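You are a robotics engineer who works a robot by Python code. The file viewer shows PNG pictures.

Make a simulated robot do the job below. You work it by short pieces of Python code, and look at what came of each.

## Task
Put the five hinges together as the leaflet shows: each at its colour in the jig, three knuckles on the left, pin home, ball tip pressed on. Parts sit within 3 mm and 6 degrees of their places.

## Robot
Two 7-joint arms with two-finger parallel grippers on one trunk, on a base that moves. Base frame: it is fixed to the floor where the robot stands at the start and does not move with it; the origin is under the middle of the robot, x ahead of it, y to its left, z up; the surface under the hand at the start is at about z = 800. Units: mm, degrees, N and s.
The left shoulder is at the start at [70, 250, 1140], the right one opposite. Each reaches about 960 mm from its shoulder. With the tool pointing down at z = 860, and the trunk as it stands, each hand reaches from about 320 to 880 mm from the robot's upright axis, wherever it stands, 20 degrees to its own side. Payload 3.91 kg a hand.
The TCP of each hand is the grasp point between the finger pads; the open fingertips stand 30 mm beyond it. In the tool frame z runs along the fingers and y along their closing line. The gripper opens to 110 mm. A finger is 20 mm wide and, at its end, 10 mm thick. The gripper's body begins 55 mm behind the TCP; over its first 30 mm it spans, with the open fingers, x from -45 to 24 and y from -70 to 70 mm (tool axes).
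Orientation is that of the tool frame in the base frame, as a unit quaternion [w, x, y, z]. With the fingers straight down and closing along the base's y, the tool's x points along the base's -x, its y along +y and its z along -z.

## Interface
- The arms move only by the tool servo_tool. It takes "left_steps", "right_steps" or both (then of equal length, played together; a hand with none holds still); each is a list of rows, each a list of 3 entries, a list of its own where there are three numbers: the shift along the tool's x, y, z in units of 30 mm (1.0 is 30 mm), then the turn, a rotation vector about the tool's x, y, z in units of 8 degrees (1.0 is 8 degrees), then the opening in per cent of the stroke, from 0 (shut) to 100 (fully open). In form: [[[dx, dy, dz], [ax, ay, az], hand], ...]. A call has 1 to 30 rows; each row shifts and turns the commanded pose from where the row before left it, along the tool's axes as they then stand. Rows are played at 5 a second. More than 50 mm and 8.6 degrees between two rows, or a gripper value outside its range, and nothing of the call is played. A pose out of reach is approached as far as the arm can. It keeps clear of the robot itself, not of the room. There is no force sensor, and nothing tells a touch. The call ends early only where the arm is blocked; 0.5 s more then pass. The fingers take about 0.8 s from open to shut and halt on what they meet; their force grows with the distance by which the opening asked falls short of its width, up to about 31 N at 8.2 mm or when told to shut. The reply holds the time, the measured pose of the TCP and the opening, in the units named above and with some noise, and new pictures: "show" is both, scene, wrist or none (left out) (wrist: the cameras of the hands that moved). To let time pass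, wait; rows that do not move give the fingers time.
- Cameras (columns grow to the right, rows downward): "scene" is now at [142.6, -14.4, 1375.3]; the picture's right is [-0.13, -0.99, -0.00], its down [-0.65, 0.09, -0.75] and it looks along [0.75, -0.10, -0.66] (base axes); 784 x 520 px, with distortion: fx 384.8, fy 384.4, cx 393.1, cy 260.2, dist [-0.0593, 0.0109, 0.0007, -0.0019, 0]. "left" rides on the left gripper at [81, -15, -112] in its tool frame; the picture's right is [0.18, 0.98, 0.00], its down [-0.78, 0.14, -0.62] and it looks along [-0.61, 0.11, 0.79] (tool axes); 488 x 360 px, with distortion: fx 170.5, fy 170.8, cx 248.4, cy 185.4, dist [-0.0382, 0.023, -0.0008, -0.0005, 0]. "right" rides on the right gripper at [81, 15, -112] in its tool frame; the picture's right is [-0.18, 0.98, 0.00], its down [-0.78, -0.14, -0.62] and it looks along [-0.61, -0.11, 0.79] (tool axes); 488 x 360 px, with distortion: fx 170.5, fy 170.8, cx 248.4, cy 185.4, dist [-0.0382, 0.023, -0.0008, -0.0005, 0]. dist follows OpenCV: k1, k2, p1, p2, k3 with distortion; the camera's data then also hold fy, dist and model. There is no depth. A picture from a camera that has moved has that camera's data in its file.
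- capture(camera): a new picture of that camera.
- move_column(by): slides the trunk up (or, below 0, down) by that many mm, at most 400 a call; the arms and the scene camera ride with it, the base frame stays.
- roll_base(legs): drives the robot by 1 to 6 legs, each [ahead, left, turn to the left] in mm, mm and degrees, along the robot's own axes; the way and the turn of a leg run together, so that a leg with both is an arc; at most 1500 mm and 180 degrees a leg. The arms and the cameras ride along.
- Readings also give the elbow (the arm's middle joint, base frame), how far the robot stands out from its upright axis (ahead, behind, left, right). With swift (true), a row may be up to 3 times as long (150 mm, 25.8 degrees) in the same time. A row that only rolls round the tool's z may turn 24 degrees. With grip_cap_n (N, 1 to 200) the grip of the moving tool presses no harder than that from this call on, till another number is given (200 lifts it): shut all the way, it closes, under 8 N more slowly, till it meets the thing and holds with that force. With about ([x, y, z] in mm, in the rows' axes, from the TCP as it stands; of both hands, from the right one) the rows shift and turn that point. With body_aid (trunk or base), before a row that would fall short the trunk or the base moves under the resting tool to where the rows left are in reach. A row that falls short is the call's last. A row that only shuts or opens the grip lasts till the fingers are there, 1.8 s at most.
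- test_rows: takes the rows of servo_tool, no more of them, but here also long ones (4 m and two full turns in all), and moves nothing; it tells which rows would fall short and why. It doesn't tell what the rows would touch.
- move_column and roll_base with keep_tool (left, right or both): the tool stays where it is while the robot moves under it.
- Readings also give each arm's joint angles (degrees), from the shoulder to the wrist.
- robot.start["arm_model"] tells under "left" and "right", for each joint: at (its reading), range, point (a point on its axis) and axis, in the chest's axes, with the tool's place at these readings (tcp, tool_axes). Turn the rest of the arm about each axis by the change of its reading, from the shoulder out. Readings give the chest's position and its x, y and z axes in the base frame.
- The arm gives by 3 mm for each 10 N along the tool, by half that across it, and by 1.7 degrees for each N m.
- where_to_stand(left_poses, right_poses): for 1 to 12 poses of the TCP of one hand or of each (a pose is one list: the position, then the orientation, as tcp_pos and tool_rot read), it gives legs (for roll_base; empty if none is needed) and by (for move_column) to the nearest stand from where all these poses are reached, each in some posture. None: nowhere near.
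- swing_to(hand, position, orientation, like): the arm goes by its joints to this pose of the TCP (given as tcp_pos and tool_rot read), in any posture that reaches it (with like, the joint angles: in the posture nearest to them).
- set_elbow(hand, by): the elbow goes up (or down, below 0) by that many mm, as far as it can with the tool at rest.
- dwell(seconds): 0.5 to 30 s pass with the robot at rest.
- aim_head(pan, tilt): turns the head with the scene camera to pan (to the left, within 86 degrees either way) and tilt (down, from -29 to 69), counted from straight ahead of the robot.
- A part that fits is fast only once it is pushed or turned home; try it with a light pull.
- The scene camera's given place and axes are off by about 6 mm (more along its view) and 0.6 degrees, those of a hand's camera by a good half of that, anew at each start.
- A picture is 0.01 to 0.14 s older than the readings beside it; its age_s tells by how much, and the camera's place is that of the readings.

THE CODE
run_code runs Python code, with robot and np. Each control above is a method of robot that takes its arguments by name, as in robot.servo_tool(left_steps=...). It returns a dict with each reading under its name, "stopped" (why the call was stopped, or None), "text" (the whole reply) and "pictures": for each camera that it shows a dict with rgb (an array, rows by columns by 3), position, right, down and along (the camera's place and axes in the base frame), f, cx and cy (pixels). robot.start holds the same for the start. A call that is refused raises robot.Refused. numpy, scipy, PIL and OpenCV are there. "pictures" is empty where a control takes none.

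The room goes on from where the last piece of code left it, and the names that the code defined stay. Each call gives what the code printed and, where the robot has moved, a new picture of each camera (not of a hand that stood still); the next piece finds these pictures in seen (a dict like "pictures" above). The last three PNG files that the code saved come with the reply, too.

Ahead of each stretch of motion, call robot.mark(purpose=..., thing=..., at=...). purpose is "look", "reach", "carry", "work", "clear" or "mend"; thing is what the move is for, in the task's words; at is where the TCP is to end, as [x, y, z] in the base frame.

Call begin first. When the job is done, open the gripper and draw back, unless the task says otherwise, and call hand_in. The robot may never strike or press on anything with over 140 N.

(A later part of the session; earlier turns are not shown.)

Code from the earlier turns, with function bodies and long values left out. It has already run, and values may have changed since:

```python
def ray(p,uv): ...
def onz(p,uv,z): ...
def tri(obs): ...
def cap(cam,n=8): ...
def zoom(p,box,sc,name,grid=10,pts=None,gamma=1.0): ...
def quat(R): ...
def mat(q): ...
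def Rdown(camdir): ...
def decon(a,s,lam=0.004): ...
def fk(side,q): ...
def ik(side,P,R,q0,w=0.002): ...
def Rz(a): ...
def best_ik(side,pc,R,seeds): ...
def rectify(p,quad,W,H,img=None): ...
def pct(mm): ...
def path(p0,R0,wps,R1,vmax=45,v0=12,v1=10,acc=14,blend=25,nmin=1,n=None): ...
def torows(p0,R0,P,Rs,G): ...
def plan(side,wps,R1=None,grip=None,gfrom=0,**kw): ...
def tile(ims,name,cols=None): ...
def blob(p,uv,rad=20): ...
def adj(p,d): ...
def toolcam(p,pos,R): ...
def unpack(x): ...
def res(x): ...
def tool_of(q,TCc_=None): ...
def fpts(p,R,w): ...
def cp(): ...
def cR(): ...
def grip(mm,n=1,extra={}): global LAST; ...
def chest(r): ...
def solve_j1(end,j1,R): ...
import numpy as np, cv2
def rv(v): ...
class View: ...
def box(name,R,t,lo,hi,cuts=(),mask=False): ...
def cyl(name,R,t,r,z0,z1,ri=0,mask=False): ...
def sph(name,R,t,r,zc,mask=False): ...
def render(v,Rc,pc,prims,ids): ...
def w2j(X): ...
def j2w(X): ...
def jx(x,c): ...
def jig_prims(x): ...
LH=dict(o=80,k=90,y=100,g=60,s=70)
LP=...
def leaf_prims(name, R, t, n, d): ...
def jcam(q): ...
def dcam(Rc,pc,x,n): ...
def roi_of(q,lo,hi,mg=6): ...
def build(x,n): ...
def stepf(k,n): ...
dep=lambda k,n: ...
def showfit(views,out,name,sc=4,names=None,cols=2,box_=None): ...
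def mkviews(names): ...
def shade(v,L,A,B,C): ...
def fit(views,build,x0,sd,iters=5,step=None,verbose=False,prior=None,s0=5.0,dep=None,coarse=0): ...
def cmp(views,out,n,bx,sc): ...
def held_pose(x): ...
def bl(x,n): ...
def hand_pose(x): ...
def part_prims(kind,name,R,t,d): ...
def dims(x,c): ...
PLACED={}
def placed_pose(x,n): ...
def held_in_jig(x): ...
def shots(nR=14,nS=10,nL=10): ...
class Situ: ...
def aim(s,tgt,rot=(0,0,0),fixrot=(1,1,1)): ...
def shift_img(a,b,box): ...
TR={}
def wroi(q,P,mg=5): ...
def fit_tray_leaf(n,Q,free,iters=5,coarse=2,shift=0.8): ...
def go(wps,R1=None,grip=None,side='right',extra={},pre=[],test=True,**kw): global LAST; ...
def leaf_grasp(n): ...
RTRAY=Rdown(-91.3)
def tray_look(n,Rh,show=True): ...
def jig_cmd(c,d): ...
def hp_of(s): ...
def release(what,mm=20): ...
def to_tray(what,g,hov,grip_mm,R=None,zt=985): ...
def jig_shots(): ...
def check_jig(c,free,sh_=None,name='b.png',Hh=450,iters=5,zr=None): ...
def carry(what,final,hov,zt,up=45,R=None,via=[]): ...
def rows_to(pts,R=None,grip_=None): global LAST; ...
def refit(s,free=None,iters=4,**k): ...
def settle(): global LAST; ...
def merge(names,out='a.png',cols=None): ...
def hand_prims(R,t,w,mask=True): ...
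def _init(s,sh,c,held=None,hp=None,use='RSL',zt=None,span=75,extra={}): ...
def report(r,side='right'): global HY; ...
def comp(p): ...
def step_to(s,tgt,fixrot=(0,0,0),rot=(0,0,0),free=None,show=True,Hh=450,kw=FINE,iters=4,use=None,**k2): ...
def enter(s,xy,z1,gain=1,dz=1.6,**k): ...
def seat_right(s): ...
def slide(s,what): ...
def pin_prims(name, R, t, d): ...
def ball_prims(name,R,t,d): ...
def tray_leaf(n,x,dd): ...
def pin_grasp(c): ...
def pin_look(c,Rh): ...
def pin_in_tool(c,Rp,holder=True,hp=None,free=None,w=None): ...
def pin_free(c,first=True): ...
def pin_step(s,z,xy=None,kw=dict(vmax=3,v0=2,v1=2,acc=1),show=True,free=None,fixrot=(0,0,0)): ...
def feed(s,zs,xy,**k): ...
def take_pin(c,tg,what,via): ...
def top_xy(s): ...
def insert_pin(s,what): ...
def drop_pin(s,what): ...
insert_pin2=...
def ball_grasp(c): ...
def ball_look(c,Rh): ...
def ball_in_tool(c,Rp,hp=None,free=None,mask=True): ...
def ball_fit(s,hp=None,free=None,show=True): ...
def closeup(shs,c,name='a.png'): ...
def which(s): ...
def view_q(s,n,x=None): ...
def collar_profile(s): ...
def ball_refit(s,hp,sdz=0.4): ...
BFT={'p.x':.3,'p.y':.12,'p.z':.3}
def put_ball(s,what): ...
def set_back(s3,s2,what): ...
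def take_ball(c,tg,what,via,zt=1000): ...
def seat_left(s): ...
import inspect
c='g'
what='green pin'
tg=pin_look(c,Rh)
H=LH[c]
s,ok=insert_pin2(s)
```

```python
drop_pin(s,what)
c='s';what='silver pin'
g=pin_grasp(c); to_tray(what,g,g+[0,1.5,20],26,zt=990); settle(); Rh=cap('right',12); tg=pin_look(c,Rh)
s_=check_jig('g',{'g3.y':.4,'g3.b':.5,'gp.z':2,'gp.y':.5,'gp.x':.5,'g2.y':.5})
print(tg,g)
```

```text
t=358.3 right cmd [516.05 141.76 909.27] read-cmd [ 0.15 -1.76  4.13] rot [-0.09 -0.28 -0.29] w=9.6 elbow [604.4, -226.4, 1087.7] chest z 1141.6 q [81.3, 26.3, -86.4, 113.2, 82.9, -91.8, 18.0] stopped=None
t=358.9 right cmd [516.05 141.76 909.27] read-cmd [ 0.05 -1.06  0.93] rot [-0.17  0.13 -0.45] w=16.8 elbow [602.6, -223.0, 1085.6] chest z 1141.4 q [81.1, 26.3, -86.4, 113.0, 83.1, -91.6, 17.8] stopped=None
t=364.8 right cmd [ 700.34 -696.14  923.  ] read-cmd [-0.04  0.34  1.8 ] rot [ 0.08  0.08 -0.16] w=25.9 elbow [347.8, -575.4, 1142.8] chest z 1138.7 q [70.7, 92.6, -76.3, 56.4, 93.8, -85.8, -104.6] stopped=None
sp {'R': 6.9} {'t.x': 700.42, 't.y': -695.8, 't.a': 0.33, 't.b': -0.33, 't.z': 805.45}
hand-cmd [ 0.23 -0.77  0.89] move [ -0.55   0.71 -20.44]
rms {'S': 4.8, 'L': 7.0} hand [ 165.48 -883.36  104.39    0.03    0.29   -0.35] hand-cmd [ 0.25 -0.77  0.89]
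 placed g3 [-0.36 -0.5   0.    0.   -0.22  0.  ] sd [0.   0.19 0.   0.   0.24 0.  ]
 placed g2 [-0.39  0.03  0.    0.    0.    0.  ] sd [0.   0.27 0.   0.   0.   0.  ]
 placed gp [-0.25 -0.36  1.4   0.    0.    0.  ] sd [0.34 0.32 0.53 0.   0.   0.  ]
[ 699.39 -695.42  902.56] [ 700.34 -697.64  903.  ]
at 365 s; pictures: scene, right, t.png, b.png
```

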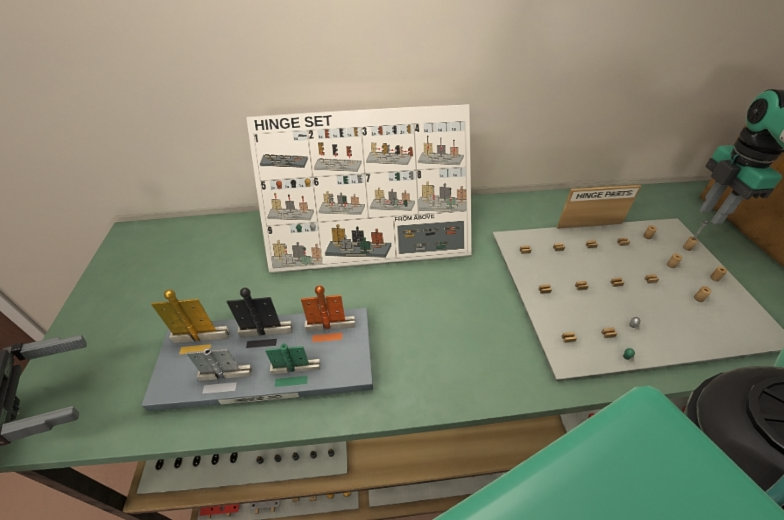

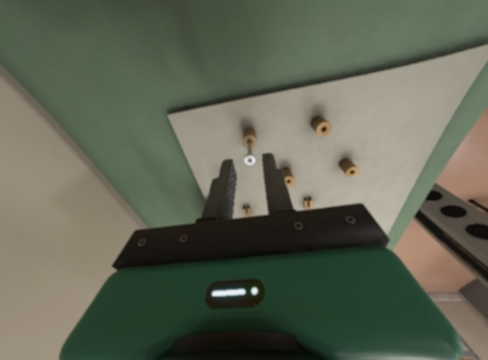

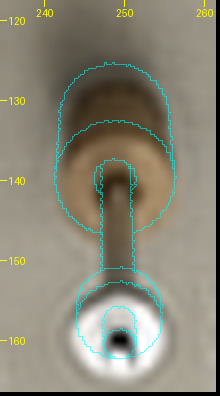

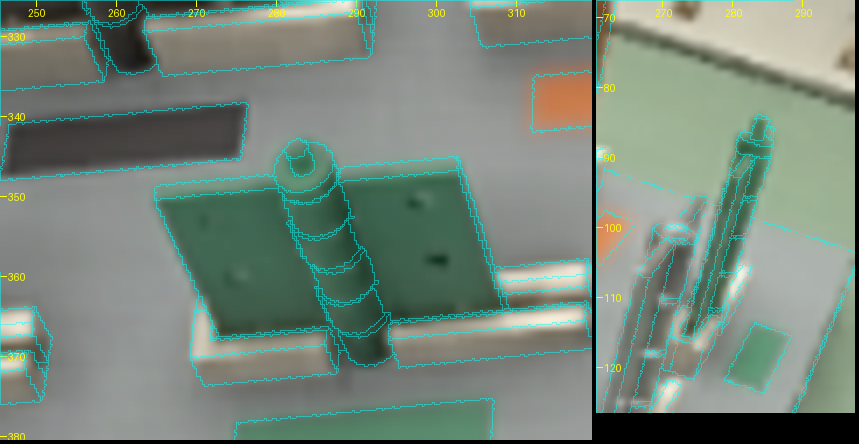

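```python
PLACED['gp']=[-0.3,-0.36,1.7,0,0,0]
print(TR['sp'])
TR['sp']['y']=-692.5
tg=pin_look(c,Rh); print(tg)
```

```text
{'x': np.float64(700.344188574951), 'y': np.float64(-697.6388962799898), 'c': 0.0}
sp {'R': 4.2} {'t.x': 700.47, 't.y': -693.83, 't.a': -0.11, 't.b': 0.01, 't.z': 805.17}
hand-cmd [ 0.23 -0.77  0.89] move [ -0.1    3.21 -20.73]
[ 699.84 -692.93  902.27]
at 365 s; pictures: t.png
```

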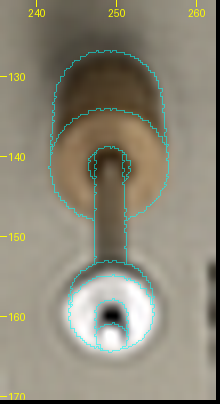

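```python
s=take_pin(c,tg,what,via=[[550,-200]])
print(s.err,s.rot,top_xy(s))
```

```text
t=366.6 right cmd [ 700.09 -694.03  901.77] read-cmd [-0.59 -1.47  2.23] rot [ 0.08  0.08 -0.16] w=25.9 elbow [351.8, -573.1, 1145.7] chest z 1138.7 q [68.6, 92.5, -78.3, 56.5, 96.1, -82.5, -104.6] stopped=None
pin [-1.3  -1.05 96.78  0.16 -0.17  0.  ] tip [-1.54 -1.27 96.77] head underside [-1.34 -1.08 28.77] rms 4.3640804728160285 {} {'p.x': 0.47, 'p.y': 0.14, 'p.z': 0.77, 'p.a': 0.17, 'p.b': 0.21}
t=367.1 right cmd [ 700.09 -694.03  901.77] read-cmd [-0.49 -1.77  2.63] rot [-0.   -0.16 -0.16] w=9.7 elbow [349.1, -574.9, 1144.3] chest z 1138.7 q [68.6, 92.6, -78.3, 56.7, 96.2, -82.2, -104.6] stopped=None
pin [-2.04 -0.21 97.35  0.24  0.01  0.  ] tip [-2.03 -0.55 97.35] head underside [-2.03 -0.27 29.35] rms 4.633318453756107 {} {'p.x': 0.63, 'p.y': 0.33, 'p.z': 1.02, 'p.a': 0.28, 'p.b': 0.27}
t=368.3 right cmd [ 700.09 -694.03  943.77] read-cmd [-2.19 -0.37  1.03] rot [-0.   -0.   -0.16] w=9.7 elbow [347.9, -576.6, 1144.2] chest z 1138.7 q [71.1, 93.1, -73.5, 57.1, 92.1, -88.5, -104.2] stopped=None
pin [-2.26 -0.26 97.28  0.82 -0.77  0.  ] tip [-3.36 -1.43 97.23] head underside [-2.45 -0.46 29.24] rms 6.011638711563073 {} {'p.x': 0.33, 'p.y': 0.29, 'p.z': 0.46, 'p.a': 0.3, 'p.b': 0.46}
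t=374.4 right cmd [517.98 250.55 993.25] read-cmd [ 1.22  1.65 -0.45] rot [-0.21 -0.06 -0.13] w=9.7 elbow [595.0, -108.9, 1145.6] chest z 1137.1 q [91.1, 10.1, -84.1, 95.5, 91.6, -95.9, 16.8] stopped=None
rms {'R': 3.5, 'S': 5.4, 'L': 10.0} hand [-34.08  60.2  174.15  -0.09   0.07   0.17] hand-cmd [ 0.15 -0.44  0.4 ]
 held in tool [-2.16 -0.05 97.39  0.93 -0.74  0.  ]  -> from axis [ 0.71  3.29 76.8 ] rot [ 0.65 -0.86  0.17]
 placed s3 [-0.4 -1.4 -0.7  0.  -0.3  0. ] sd [0.   0.13 0.   0.   0.14 0.  ]
[ 0.71  3.29 76.8 ] [ 0.65 -0.86  0.17] [-0.77 -1.4 ]
at 375 s; pictures: scene, right, a.png
```

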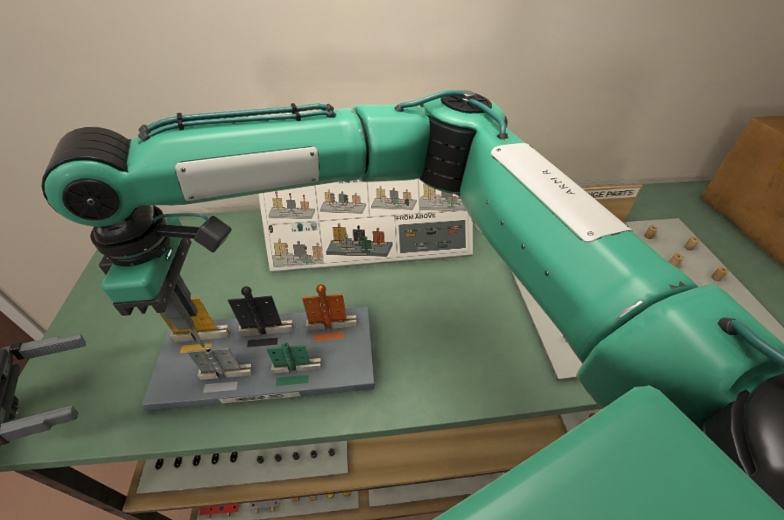

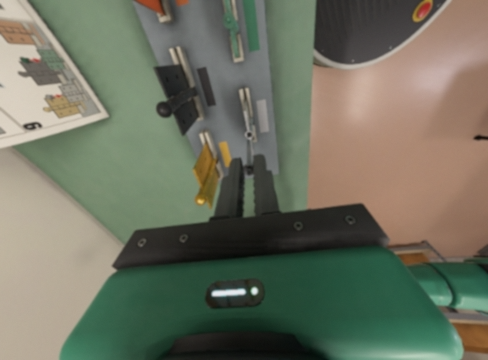

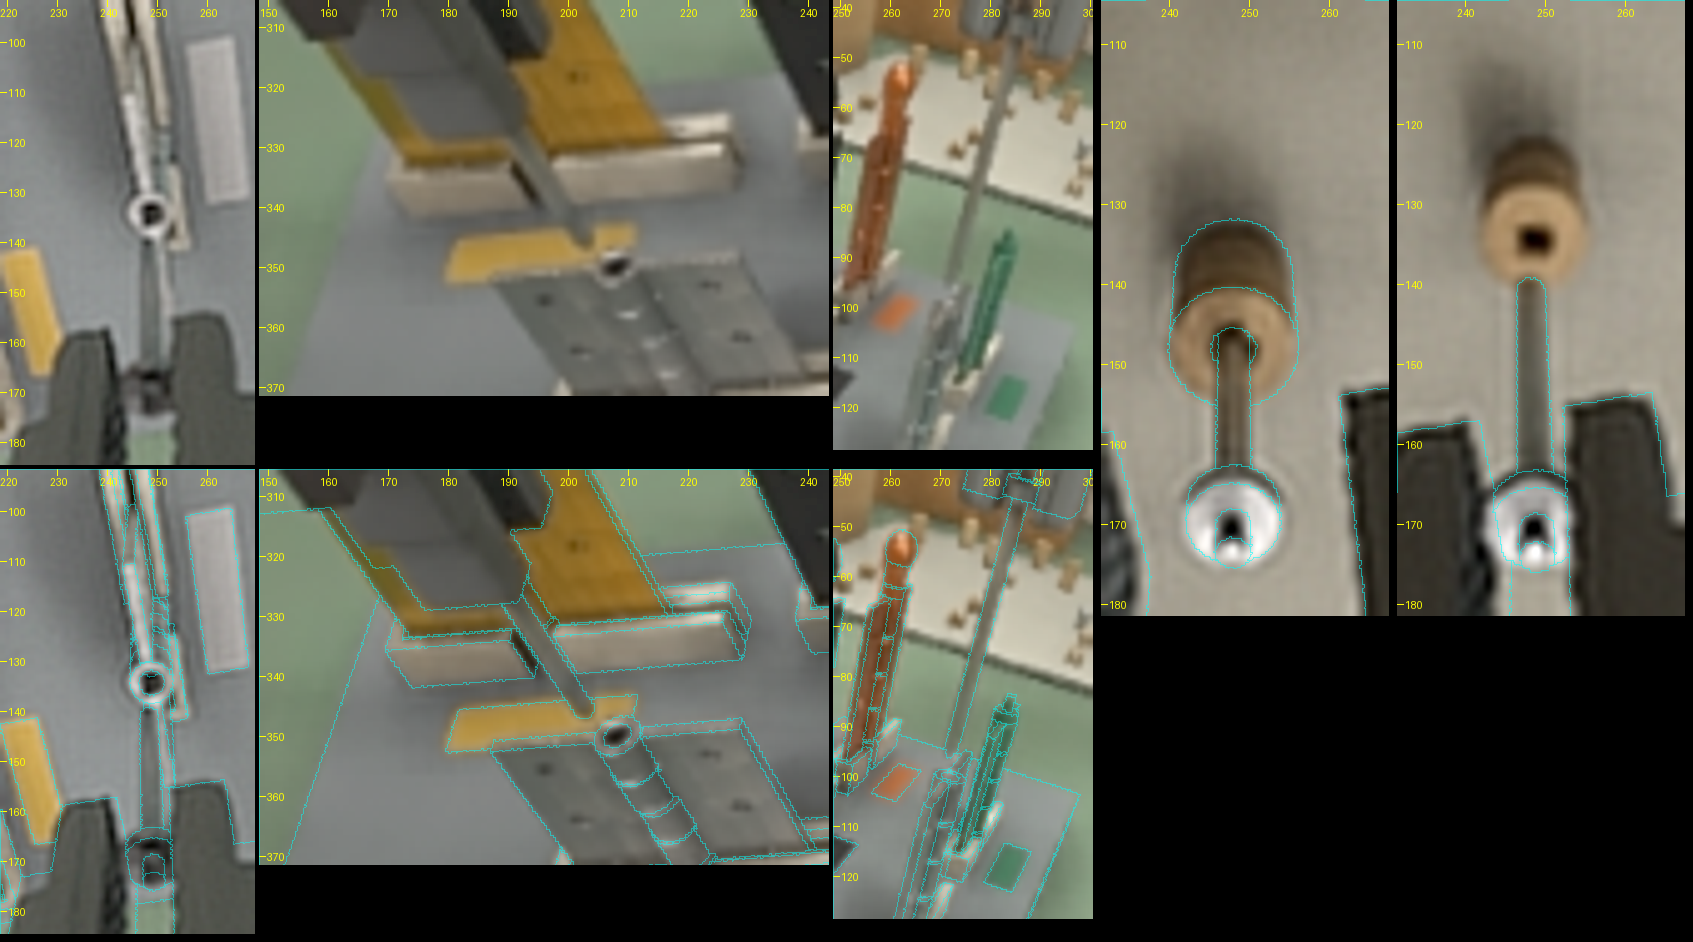

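```python
H=LH[c]
robot.mark(purpose='work',thing=what,at=(cp()-[0,0,s.err[2]-4.5]).round(1).tolist())
s=pin_step(s,H+1.5,top_xy(s)+[0.3,0.5],fixrot=(0.7,0.7,0),show=False)
s.show(Hh=480,overlay='both',zr=(H-25,2*H)); print(top_xy(s))
```

```text
t=375.9 right cmd [517.76 248.23 987.98] read-cmd [ 0.24 -0.83 -0.28] rot [-0.17  0.06 -0.13] w=9.7 elbow [596.7, -113.2, 1145.4] chest z 1137.1 q [90.6, 10.5, -84.3, 95.9, 91.8, -96.0, 16.7] stopped=None
rms {'R': 3.6, 'S': 5.1, 'L': 9.6} hand [-33.86  55.77 168.56  -0.55   0.72   0.14] hand-cmd [ 0.55 -2.54  0.09]
 held in tool [-2.1  -0.03 97.19  0.81 -0.46  0.  ]  -> from axis [-0.36 -2.38 71.37] rot [-0.1  -0.09  0.14]
 placed s3 [-0.4  -1.34 -0.7   0.   -0.17  0.  ] sd [0.   0.15 0.   0.   0.14 0.  ]
[-0.61 -1.34]
at 376 s; pictures: scene, right, a.png
```

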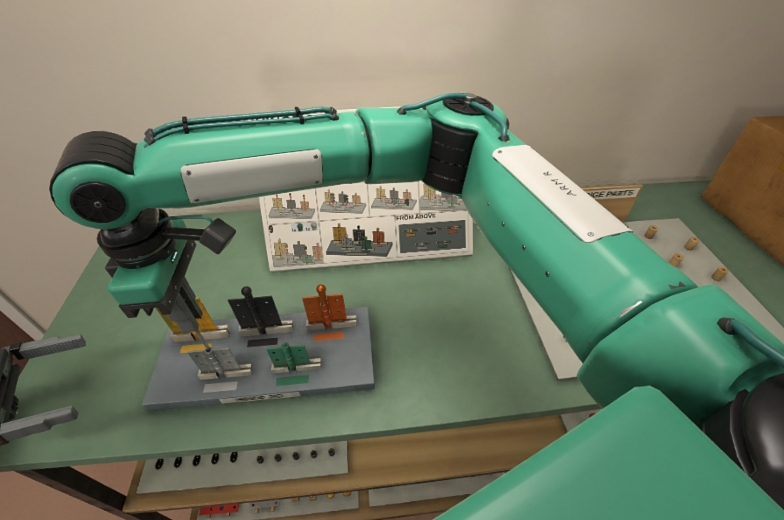

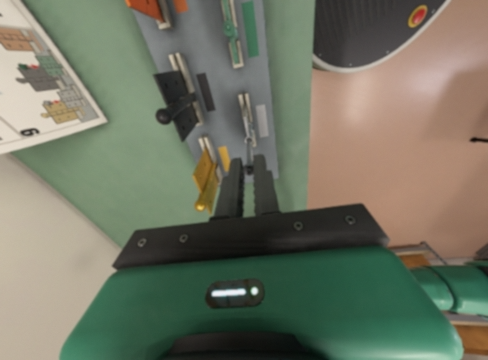

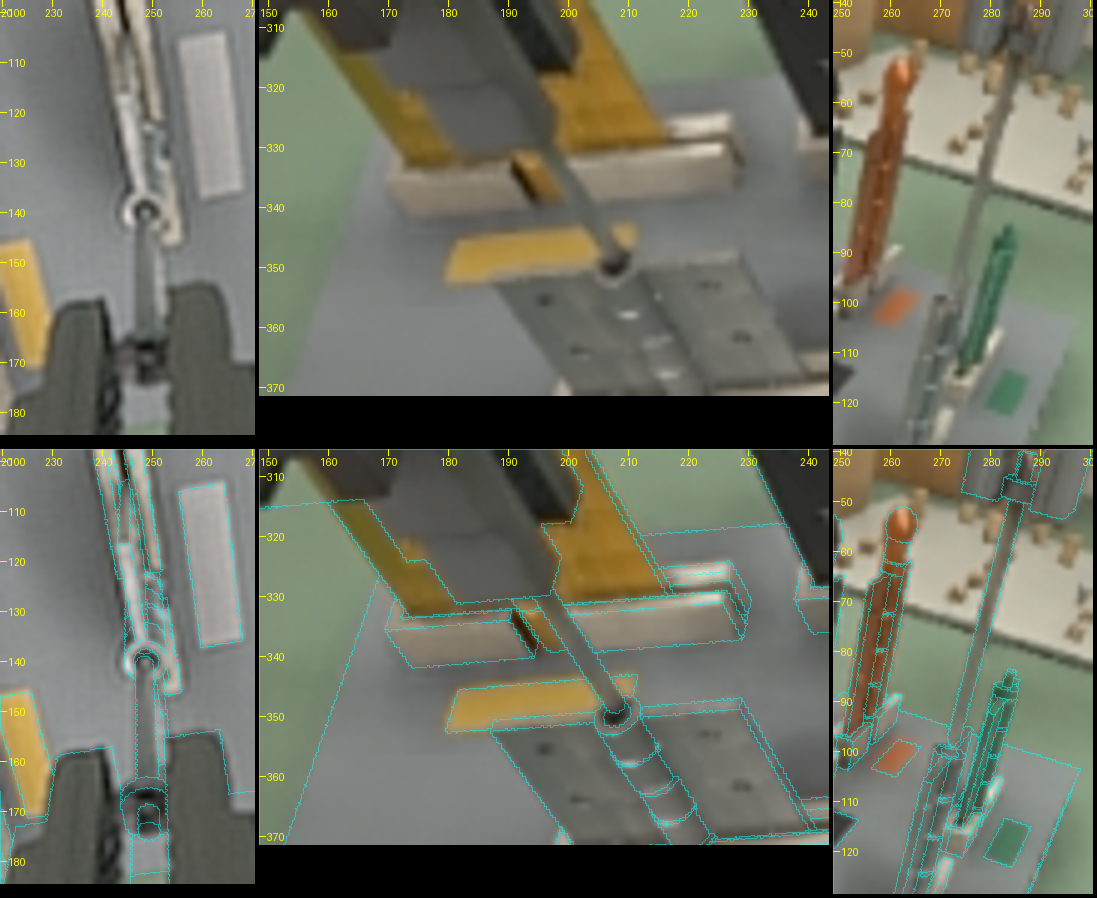

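```python
s,ok=insert_pin2(s); print(ok,s.err,s.rot)
```

```text
t=377.4 right cmd [517.77 248.65 977.61] read-cmd [ 0.73 -0.25  1.19] rot [-0.01  0.06 -0.13] w=9.7 elbow [596.9, -114.3, 1136.9] chest z 1137.1 q [89.8, 10.7, -84.8, 96.1, 90.9, -95.4, 16.6] stopped=None
rms {'R': 3.7, 'S': 5.2, 'L': 9.9} hand [-33.67  55.73 159.79  -0.68   0.94   0.21] hand-cmd [ 0.74 -3.    1.68]
 held in tool [-2.1  -0.01 97.23  0.84 -0.4   0.  ]  -> from axis [-0.53 -2.72 62.56] rot [-0.27  0.1   0.21]
 placed s3 [-0.4  -1.74 -0.7   0.    0.02  0.  ] sd [0.   0.17 0.   0.   0.17 0.  ]
t=378.7 right cmd [517.78 249.59 962.65] read-cmd [-1.58 -0.79  0.75] rot [-0.17  0.06 -0.13] w=9.7 elbow [597.9, -115.2, 1127.1] chest z 1137.1 q [88.6, 10.5, -85.7, 96.1, 89.6, -94.5, 16.7] stopped=None
rms {'R': 3.7, 'S': 5.3, 'L': 9.1} hand [-34.29  56.87 143.85  -0.6    0.83   0.23] hand-cmd [ 0.12 -2.8   0.7 ]
 held in tool [-2.08  0.   97.22  0.9  -0.47  0.  ]  -> from axis [-0.87 -1.37 46.62] rot [-0.14 -0.08  0.23]
 placed s3 [-0.4  -1.23 -0.7   0.   -0.25  0.  ] sd [0.   0.15 0.   0.   0.18 0.  ]
t=380.2 right cmd [518.03 249.94 942.62] read-cmd [ 0.07 -0.74  1.18] rot [-0.17  0.06 -0.13] w=9.7 elbow [596.6, -115.8, 1115.1] chest z 1137.1 q [87.0, 10.5, -86.8, 95.8, 87.9, -93.2, 16.4] stopped=None
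rms {'R': 3.6, 'S': 5.3, 'L': 7.0} hand [-33.29  57.3  123.08  -0.53   0.81   0.26] hand-cmd [ 0.87 -2.73 -0.05]
 held in tool [-2.07  0.   97.22  0.91 -0.55  0.  ]  -> from axis [ 0.15 -0.71 25.86] rot [ 0.02 -0.1   0.26]
 placed s3 [-0.4  -1.28 -0.7   0.    0.01  0.  ] sd [0.   0.2  0.   0.   0.22 0.  ]
t=381.6 right cmd [517.77 249.95 923.76] read-cmd [ 0.23 -0.25 -0.76] rot [-0.17  0.06 -0.13] w=9.7 elbow [596.4, -114.4, 1106.1] chest z 1137.1 q [85.4, 10.5, -87.8, 95.8, 86.3, -92.1, 16.3] stopped=None
rms {'R': 3.5, 'S': 5.4, 'L': 5.3} hand [-33.79  57.1  104.17  -0.56   0.8    0.25] hand-cmd [ 0.64 -2.93 -0.09]
 held in tool [-2.07  0.   97.23  0.93 -0.57  0.  ]  -> from axis [-0.3  -0.94  6.94] rot [ 0.01 -0.13  0.25]
 placed s3 [-0.4  -1.2  -0.7   0.   -0.35  0.  ] sd [0.   0.21 0.   0.   0.26 0.  ]
True [-0.3  -0.94  6.94] [ 0.01 -0.13  0.25]
at 382 s; pictures: scene, right, a.png
```

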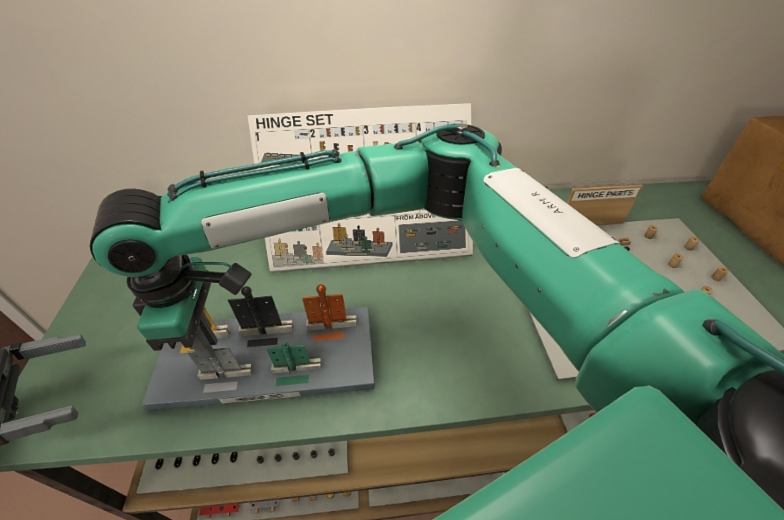

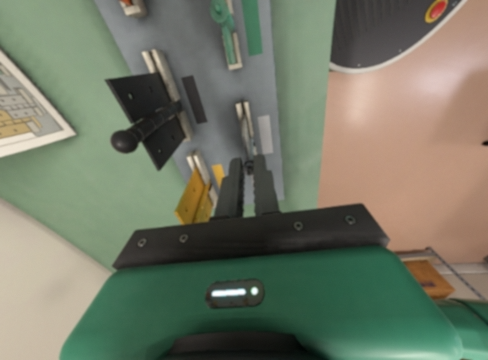

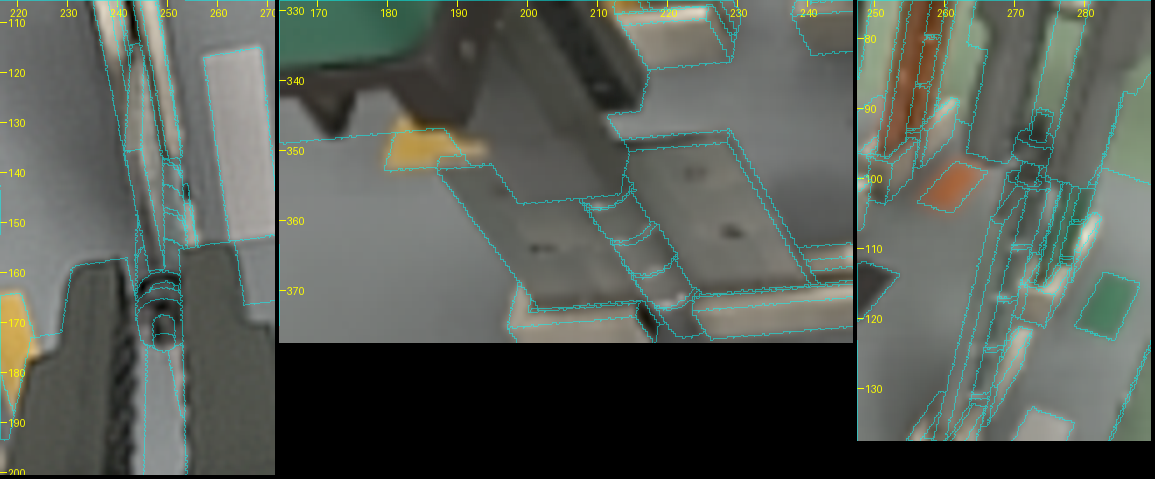

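```python
drop_pin(s,what)
c='g';what='green ball tip'
g=ball_grasp(c);print(g,TR['gb'],TR['sb'],LP['g'],LP['s'])
a=cp();hov=g+[0,0,25]
rows,_,_=plan('right',[np.r_[a[:2],990],np.r_[hov[:2],990],hov,g],RTRAY,28,blend=[35,35,1],vmax=48,v0=10,v1=8,acc=14)
print(len(rows)); print(robot.test_rows(right_steps=rows[:30])['text'])
```

```text
t=382.3 right cmd [517.77 249.95 920.29] read-cmd [ 0.53 -2.25  1.81] rot [-0.01 -0.1  -0.13] w=9.7 elbow [599.9, -113.1, 1105.4] chest z 1137.2 q [85.3, 10.6, -87.9, 96.0, 86.0, -91.9, 16.4] stopped=None
t=382.9 right cmd [517.77 249.95 920.29] read-cmd [ 0.43 -2.05  0.51] rot [-0.09 -0.02 -0.13] w=16.6 elbow [597.5, -112.4, 1102.5] chest z 1137.1 q [85.2, 10.6, -88.0, 95.8, 86.0, -91.9, 16.3] stopped=None
[ 468.29 -408.14  840.  ] {'x': 468.29123219082027, 'y': -408.1412925832725, 'c': 0.0} {'x': 526.0671601434891, 'y': -454.6968887971813, 'c': 0.0} {'H': 60, 'W': 27.9, 'rk': 5.45, 'rb': 3.25, 'th': 3.0, 'gap': 1.4, 'Ls': 58.0, 'rs': 2.2, 'tp': 2.0, 'rh': 5.4, 'hh': 4.0, 'rt': 2.0, 'ht': 6.0, 'rc': 5.55, 'zb': 12.9, 'rB': 7.28, 'hr': 9.2, 'hz': 26.0} {'H': 70, 'W': 29.9, 'rk': 5.45, 'rb': 3.25, 'th': 3.0, 'gap': 1.4, 'Ls': 68.0, 'rs': 2.2, 'tp': 2.0, 'rh': 5.4, 'hh': 4.0, 'rt': 2.0, 'ht': 6.0, 'rc': 5.55, 'zb': 12.9, 'rB': 7.28, 'hr': 9.2, 'hz': 26.0}
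21
every row is in reach
at 383 s; pictures: scene, right
```

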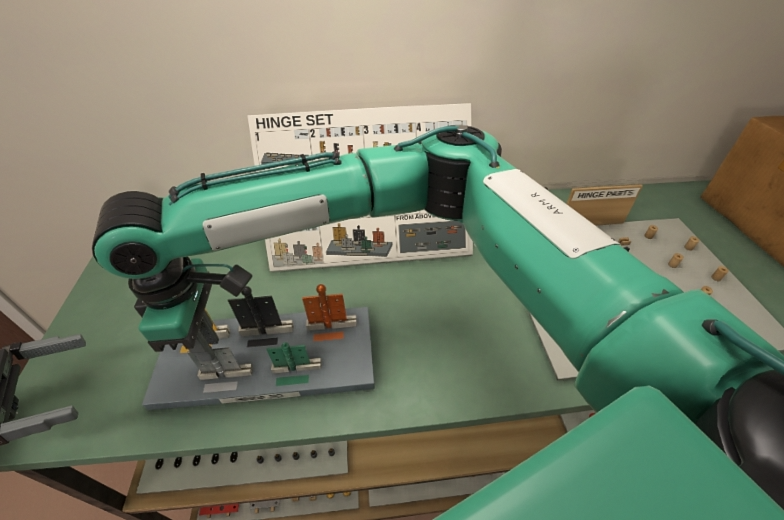

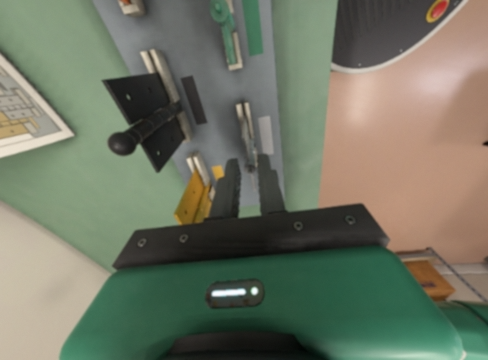

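```python
to_tray(what,g,g+[0,1.5,25],28,zt=990); settle(); Rh=cap('right',12); tg=ball_look(c,Rh)
PLACED['sp']=[-0.4,-1.1,1.2,0,0,0]
s_=check_jig('s',{'s3.y':.4,'s3.b':.5,'sp.z':2,'sp.y':.5,'sp.x':.5,'s2.y':.5})
print(tg,g)
```

```text
t=388.1 right cmd [ 468.29 -406.64  865.  ] read-cmd [-1.49 -0.36  0.6 ] rot [-0.08  0.08 -0.32] w=27.9 elbow [165.2, -598.2, 1158.6] chest z 1140.1 q [83.6, 119.2, -102.1, 133.6, 79.8, -75.1, -52.7] stopped=None
gb {'R': 5.1} {'t.x': 470.3, 't.y': -407.92, 't.z': 805.09}
hand-cmd [ 0.08 -1.2   2.45] move [  1.93  -0.08 -27.36]
rms {'S': 5.5, 'L': 5.7} hand [ -71.92 -598.55   47.95   -0.1     0.16   -0.6 ] hand-cmd [ 0.1  -1.2   2.45]
 placed s3 [-0.4  -1.21 -0.7   0.   -0.29  0.  ] sd [0.   0.2  0.   0.   0.17 0.  ]
 placed s2 [-0.5  -0.89 -0.7   0.    0.1   0.  ] sd [0.   0.22 0.   0.   0.   0.  ]
 placed sp [-0.57 -1.21  1.6   0.    0.    0.  ] sd [0.24 0.26 0.3  0.   0.   0.  ]
[ 469.92 -406.72  837.64] [ 468.29 -408.14  840.  ]
at 389 s; pictures: scene, right, t.png, b.png
```

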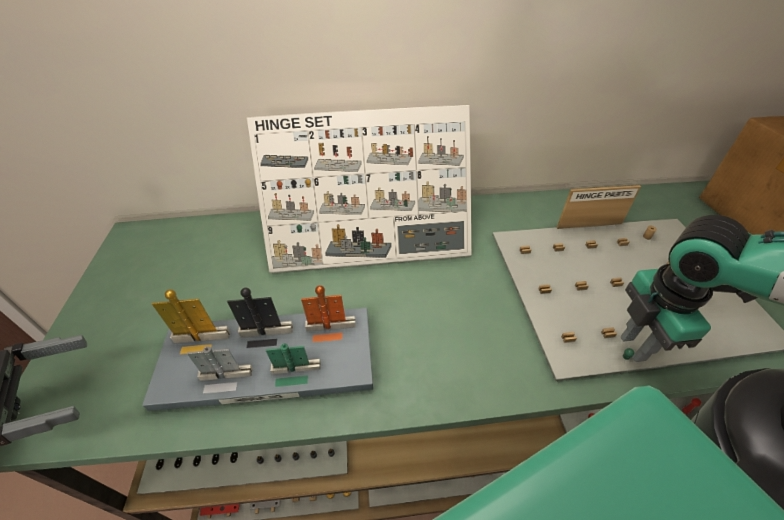

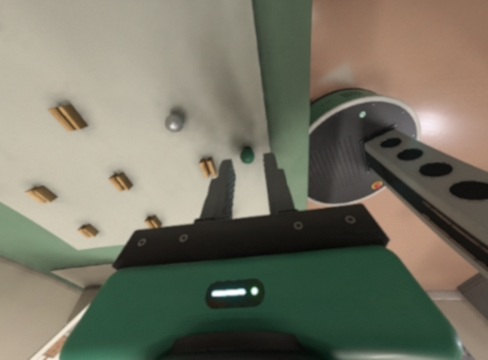

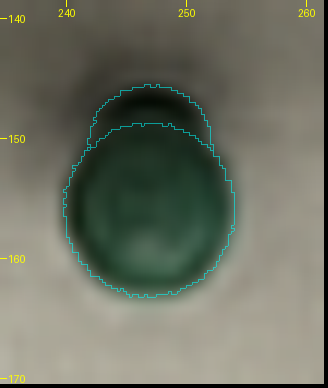

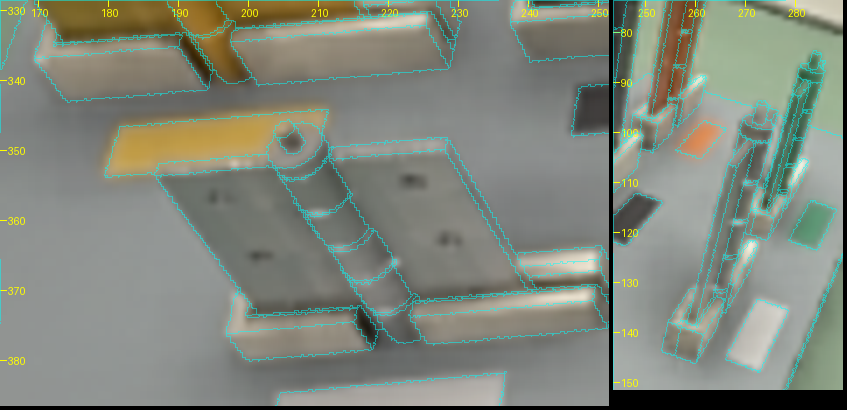

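```python
PLACED['sp']=[-0.55,-1.2,1.5,0,0,0]
s=take_ball(c,tg,what,via=[[505,-120]],zt=975)
```

```text
t=390.0 right cmd [ 469.11 -406.72  838.64] read-cmd [-1.71 -1.28  1.26] rot [-0.08  0.08 -0.32] w=20.7 elbow [173.2, -598.1, 1154.2] chest z 1136.5 q [82.6, 117.8, -105.6, 132.3, 77.2, -71.5, -52.0] stopped=None
ball [ 2.27 -1.03 31.48  0.    0.    0.  ] bottom [ 2.27 -1.03 31.48] centre [ 2.27 -1.03 18.58] rms 5.1 {} {'p.x': 0.47, 'p.y': 0.19, 'p.z': 0.64}
t=390.3 right cmd [ 469.45 -406.73  838.64] read-cmd [-2.05 -1.27  1.36] rot [-0.08  0.08 -0.32] w=20.7 elbow [173.2, -598.1, 1154.2] chest z 1136.5 q [82.6, 117.8, -105.5, 132.3, 77.2, -71.5, -52.0] stopped=None
ball [ 1.72 -1.   31.52  0.    0.    0.  ] bottom [ 1.72 -1.   31.52] centre [ 1.72 -1.   18.62] rms 5.1 {} {'p.x': 0.36, 'p.y': 0.18, 'p.z': 0.48}
t=390.8 right cmd [ 470.05 -406.75  838.64] read-cmd [-1.35 -1.55  2.76] rot [-0.08  0.08 -0.32] w=20.7 elbow [174.5, -598.5, 1152.9] chest z 1136.5 q [82.6, 117.7, -105.5, 132.2, 77.3, -71.6, -52.0] stopped=None
ball [ 1.72 -0.61 31.6   0.    0.    0.  ] bottom [ 1.72 -0.61 31.6 ] centre [ 1.72 -0.61 18.7 ] rms 5.2 {} {'p.x': 0.36, 'p.y': 0.18, 'p.z': 0.48}
t=391.4 right cmd [ 470.05 -406.75  838.64] read-cmd [-0.95 -3.25  0.96] rot [-0.08 -0.08 -0.32] w=13.9 elbow [173.3, -601.1, 1153.8] chest z 1136.5 q [82.5, 117.9, -105.5, 132.3, 77.1, -71.3, -52.0] stopped=None
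t=396.1 right cmd [515.96 144.19 932.5 ] read-cmd [ 0.24 -4.29  0.9 ] rot [-0.05 -0.07 -0.29] w=13.9 elbow [608.0, -222.7, 1115.0] chest z 1137.4 q [86.3, 26.0, -87.8, 113.5, 86.9, -91.9, 18.8] stopped=None
rms {'R': 3.6, 'S': 4.3, 'L': 6.5} hand [-34.15 -51.13 113.62  -0.3   -0.07  -0.3 ] hand-cmd [ 0.18 -5.39  0.62]
 held in tool [ 1.16 -0.34 31.81 -0.22 -0.2   0.  ]  -> from axis [-0.31 -2.6  81.82] rot [-0.1   0.15 -0.3 ]
 placed g3 [-0.36 -0.42  0.    0.   -0.25  0.  ] sd [0.   0.2  0.   0.   0.27 0.  ]
 placed gp [-0.69 -0.27  1.7   0.    0.    0.  ] sd [0.34 0.52 0.   0.   0.   0.  ]
edge strength by tool z: 33.0:6 33.5:13 34.0:19 34.5:21 35.0:20 35.5:15 36.0:9 36.5:5
at 397 s; pictures: scene, right, a.png
```

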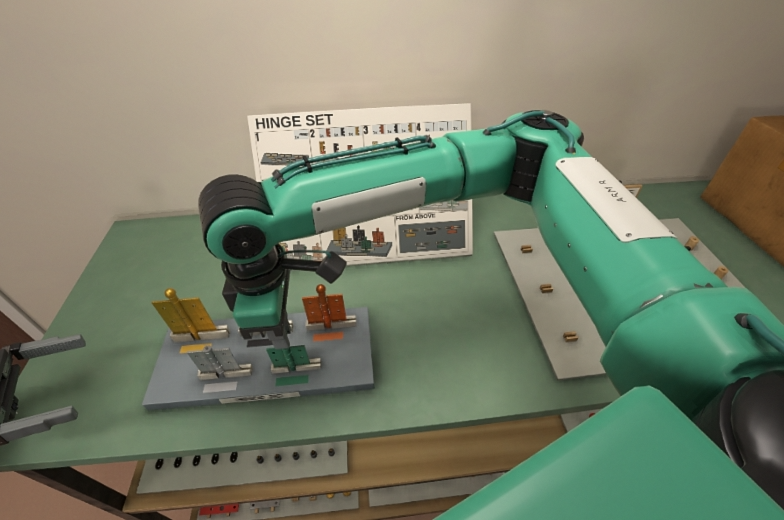

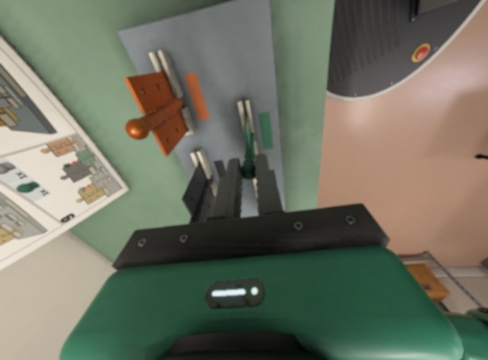

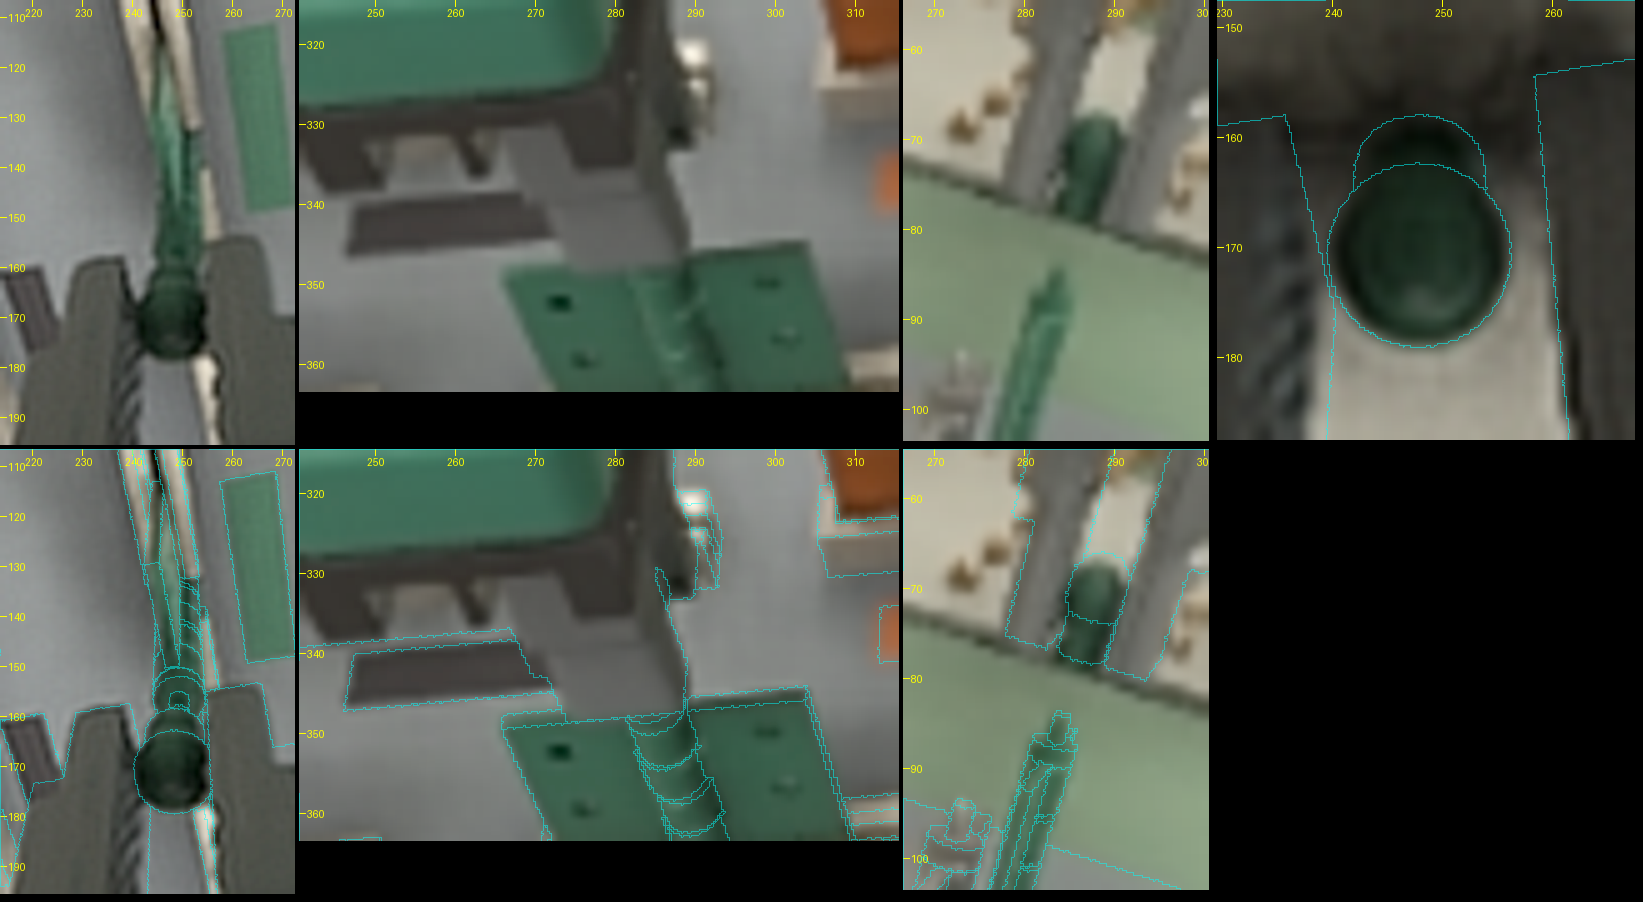

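```python
s,ss_=put_ball(s,what)
```

```text
t=397.7 right cmd [515.86 146.48 922.68] read-cmd [-0.26 -1.48  0.02] rot [-0.13  0.02 -0.29] w=13.9 elbow [608.5, -214.6, 1111.9] chest z 1139.9 q [85.8, 25.2, -89.1, 112.7, 85.9, -90.7, 18.8] stopped=None
rms {'R': 3.6, 'S': 4.4, 'L': 6.4} hand [-34.24 -46.52 103.87  -0.33   0.02  -0.28] hand-cmd [ 0.23 -3.07  0.69]
 held in tool [ 1.15 -0.33 31.82 -0.22 -0.2   0.  ]  -> from axis [-0.46  2.01 72.05] rot [-0.13  0.24 -0.28]
t=398.3 right cmd [515.8  145.09 921.93] read-cmd [ 0.1  -0.99  0.27] rot [-0.05 -0.07 -0.29] w=13.9 elbow [604.5, -214.4, 1111.1] chest z 1140.0 q [85.8, 25.4, -89.1, 112.8, 85.8, -90.6, 18.8] stopped=None
rms {'R': 3.7, 'S': 4.4, 'L': 6.3} hand [-34.08 -47.07 103.21  -0.26  -0.06  -0.27] hand-cmd [ 0.43 -2.22  0.78]
 held in tool [ 1.17 -0.33 31.83 -0.22 -0.2   0.  ]  -> from axis [-0.26  1.48 71.38] rot [-0.06  0.16 -0.28]
t=398.9 right cmd [515.61 144.02 921.85] read-cmd [ 0.79 -1.02  0.65] rot [-0.05 -0.07 -0.29] w=13.9 elbow [606.8, -218.7, 1113.0] chest z 1140.0 q [85.8, 25.6, -89.1, 113.0, 85.8, -90.6, 18.8] stopped=None
rms {'R': 3.5, 'S': 4.7, 'L': 6.5} hand [-34.33 -48.5  103.17  -0.27  -0.07  -0.26] hand-cmd [ 0.34 -2.58  0.82]
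 held in tool [ 1.16 -0.33 31.82 -0.22 -0.2   0.  ]  -> from axis [-0.5   0.05 71.35] rot [-0.08  0.15 -0.26]
t=400.4 right cmd [515.59 143.83 916.  ] read-cmd [ 1.31 -2.23  0.7 ] rot [-0.13  0.02 -0.29] w=13.9 elbow [603.9, -218.8, 1107.2] chest z 1139.7 q [85.3, 25.7, -89.4, 113.1, 85.3, -90.3, 18.7] stopped=None
rms {'R': 3.5, 'S': 4.6, 'L': 6.4} hand [-34.58 -49.6   98.6   -0.26  -0.04  -0.21] hand-cmd [ 0.11 -3.49  2.1 ]
 held in tool [ 1.06 -0.35 31.74 -0.22 -0.2   0.  ]  -> from axis [-0.76 -0.95 66.86] rot [-0.06  0.18 -0.21]
t=401.8 right cmd [515.59 143.83 906.94] read-cmd [ 0.41 -2.53  7.76] rot [-0.13 -0.31 -0.29] w=13.8 elbow [603.0, -219.0, 1105.9] chest z 1139.5 q [84.9, 25.7, -89.7, 112.9, 84.6, -90.1, 18.8] stopped=None
rms {'R': 3.8, 'S': 4.5, 'L': 6.4} hand [-34.46 -49.45  94.61  -0.12  -0.27  -0.37] hand-cmd [ 0.23 -3.34  7.17]
 held in tool [ 0.63 -0.35 31.43 -0.22 -0.2   0.  ]  -> from axis [-0.51 -0.29 63.18] rot [ 0.08 -0.05 -0.37]
t=403.2 right cmd [515.59 143.83 918.94] read-cmd [ 0.21 -2.13  0.36] rot [-0.13 -0.15 -0.45] w=13.8 elbow [605.7, -219.8, 1106.9] chest z 1139.0 q [85.3, 25.7, -89.2, 113.1, 85.3, -90.6, 18.8] stopped=None
rms {'R': 3.7, 'S': 4.6, 'L': 6.5} hand [-34.38 -49.32  99.43  -0.22  -0.04  -0.28] hand-cmd [ 0.31 -3.21 -0.01]
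 held in tool [ 0.71 -0.35 31.46 -0.22 -0.2   0.  ]  -> from axis [-0.55 -0.29 67.97] rot [-0.03  0.18 -0.28]
at 403 s; pictures: scene, right, a.png
```

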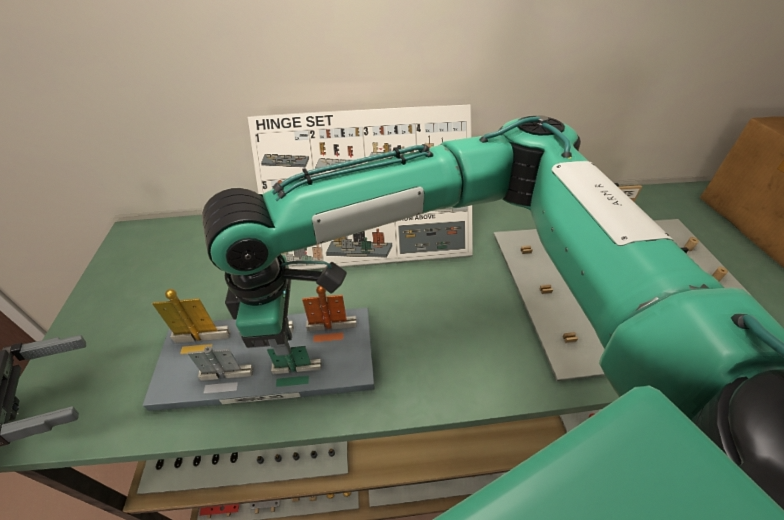

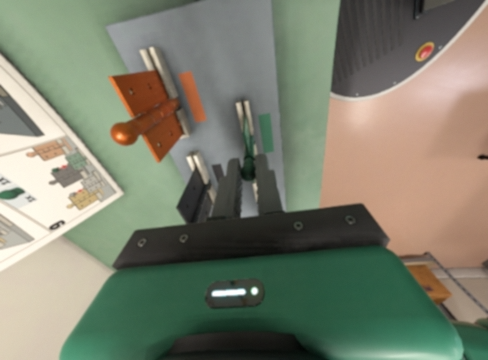

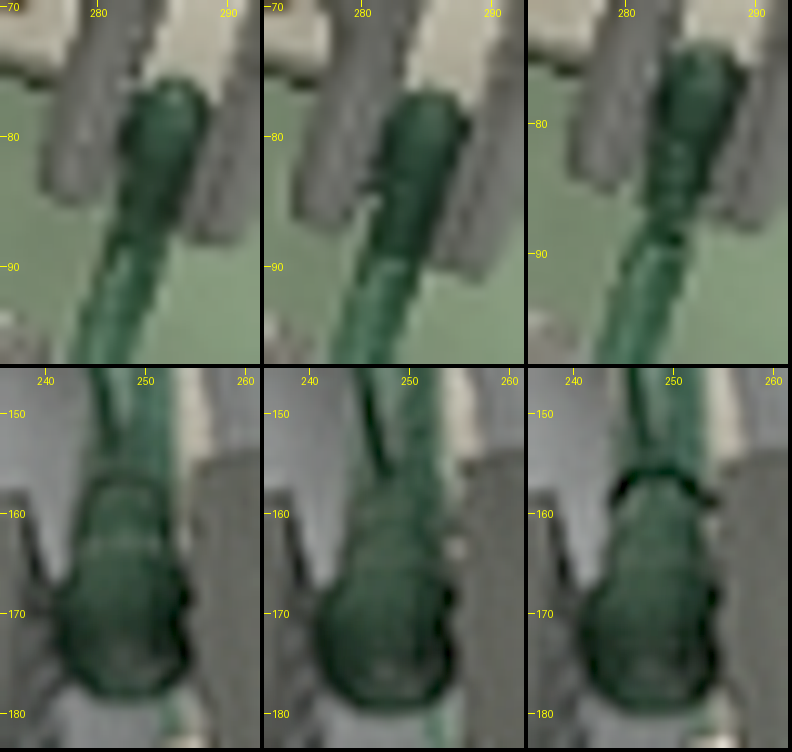

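```python
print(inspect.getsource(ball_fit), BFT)
s3=ss_[2];keep=list(PLACED['gp']);fn=[]
for i,z in enumerate((1.5,6.2)):
    PLACED['gp'][2]=z
    t=Situ(s3.sh,c,c+'b',hp_of(s3),zt=LH[c]+50); t.run({'p.x':.3,'p.y':.2,'p.z':.3},iters=3,coarse=0)
    t.show('h%d.png'%i,Hh=450,zr=(LH[c]-10,LH[c]+35));fn.append('h%d.png'%i)
PLACED['gp']=keep
```

```text
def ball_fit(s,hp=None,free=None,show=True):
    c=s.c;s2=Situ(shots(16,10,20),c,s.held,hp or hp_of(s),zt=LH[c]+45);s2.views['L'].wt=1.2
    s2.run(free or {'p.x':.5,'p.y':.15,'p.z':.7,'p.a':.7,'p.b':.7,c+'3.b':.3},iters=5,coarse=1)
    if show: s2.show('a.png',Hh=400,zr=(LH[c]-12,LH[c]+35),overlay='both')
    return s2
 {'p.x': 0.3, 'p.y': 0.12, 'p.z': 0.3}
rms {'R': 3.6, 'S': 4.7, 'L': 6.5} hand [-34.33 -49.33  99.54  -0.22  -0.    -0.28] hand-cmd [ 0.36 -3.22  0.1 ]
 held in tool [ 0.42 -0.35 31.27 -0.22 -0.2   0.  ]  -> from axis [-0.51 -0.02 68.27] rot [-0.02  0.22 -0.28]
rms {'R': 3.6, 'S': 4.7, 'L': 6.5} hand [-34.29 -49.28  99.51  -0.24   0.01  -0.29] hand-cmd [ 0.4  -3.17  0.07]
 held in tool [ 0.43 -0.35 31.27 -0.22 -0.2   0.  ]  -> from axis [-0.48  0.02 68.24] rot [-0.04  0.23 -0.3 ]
at 403 s; pictures: h0.png, h1.png
```

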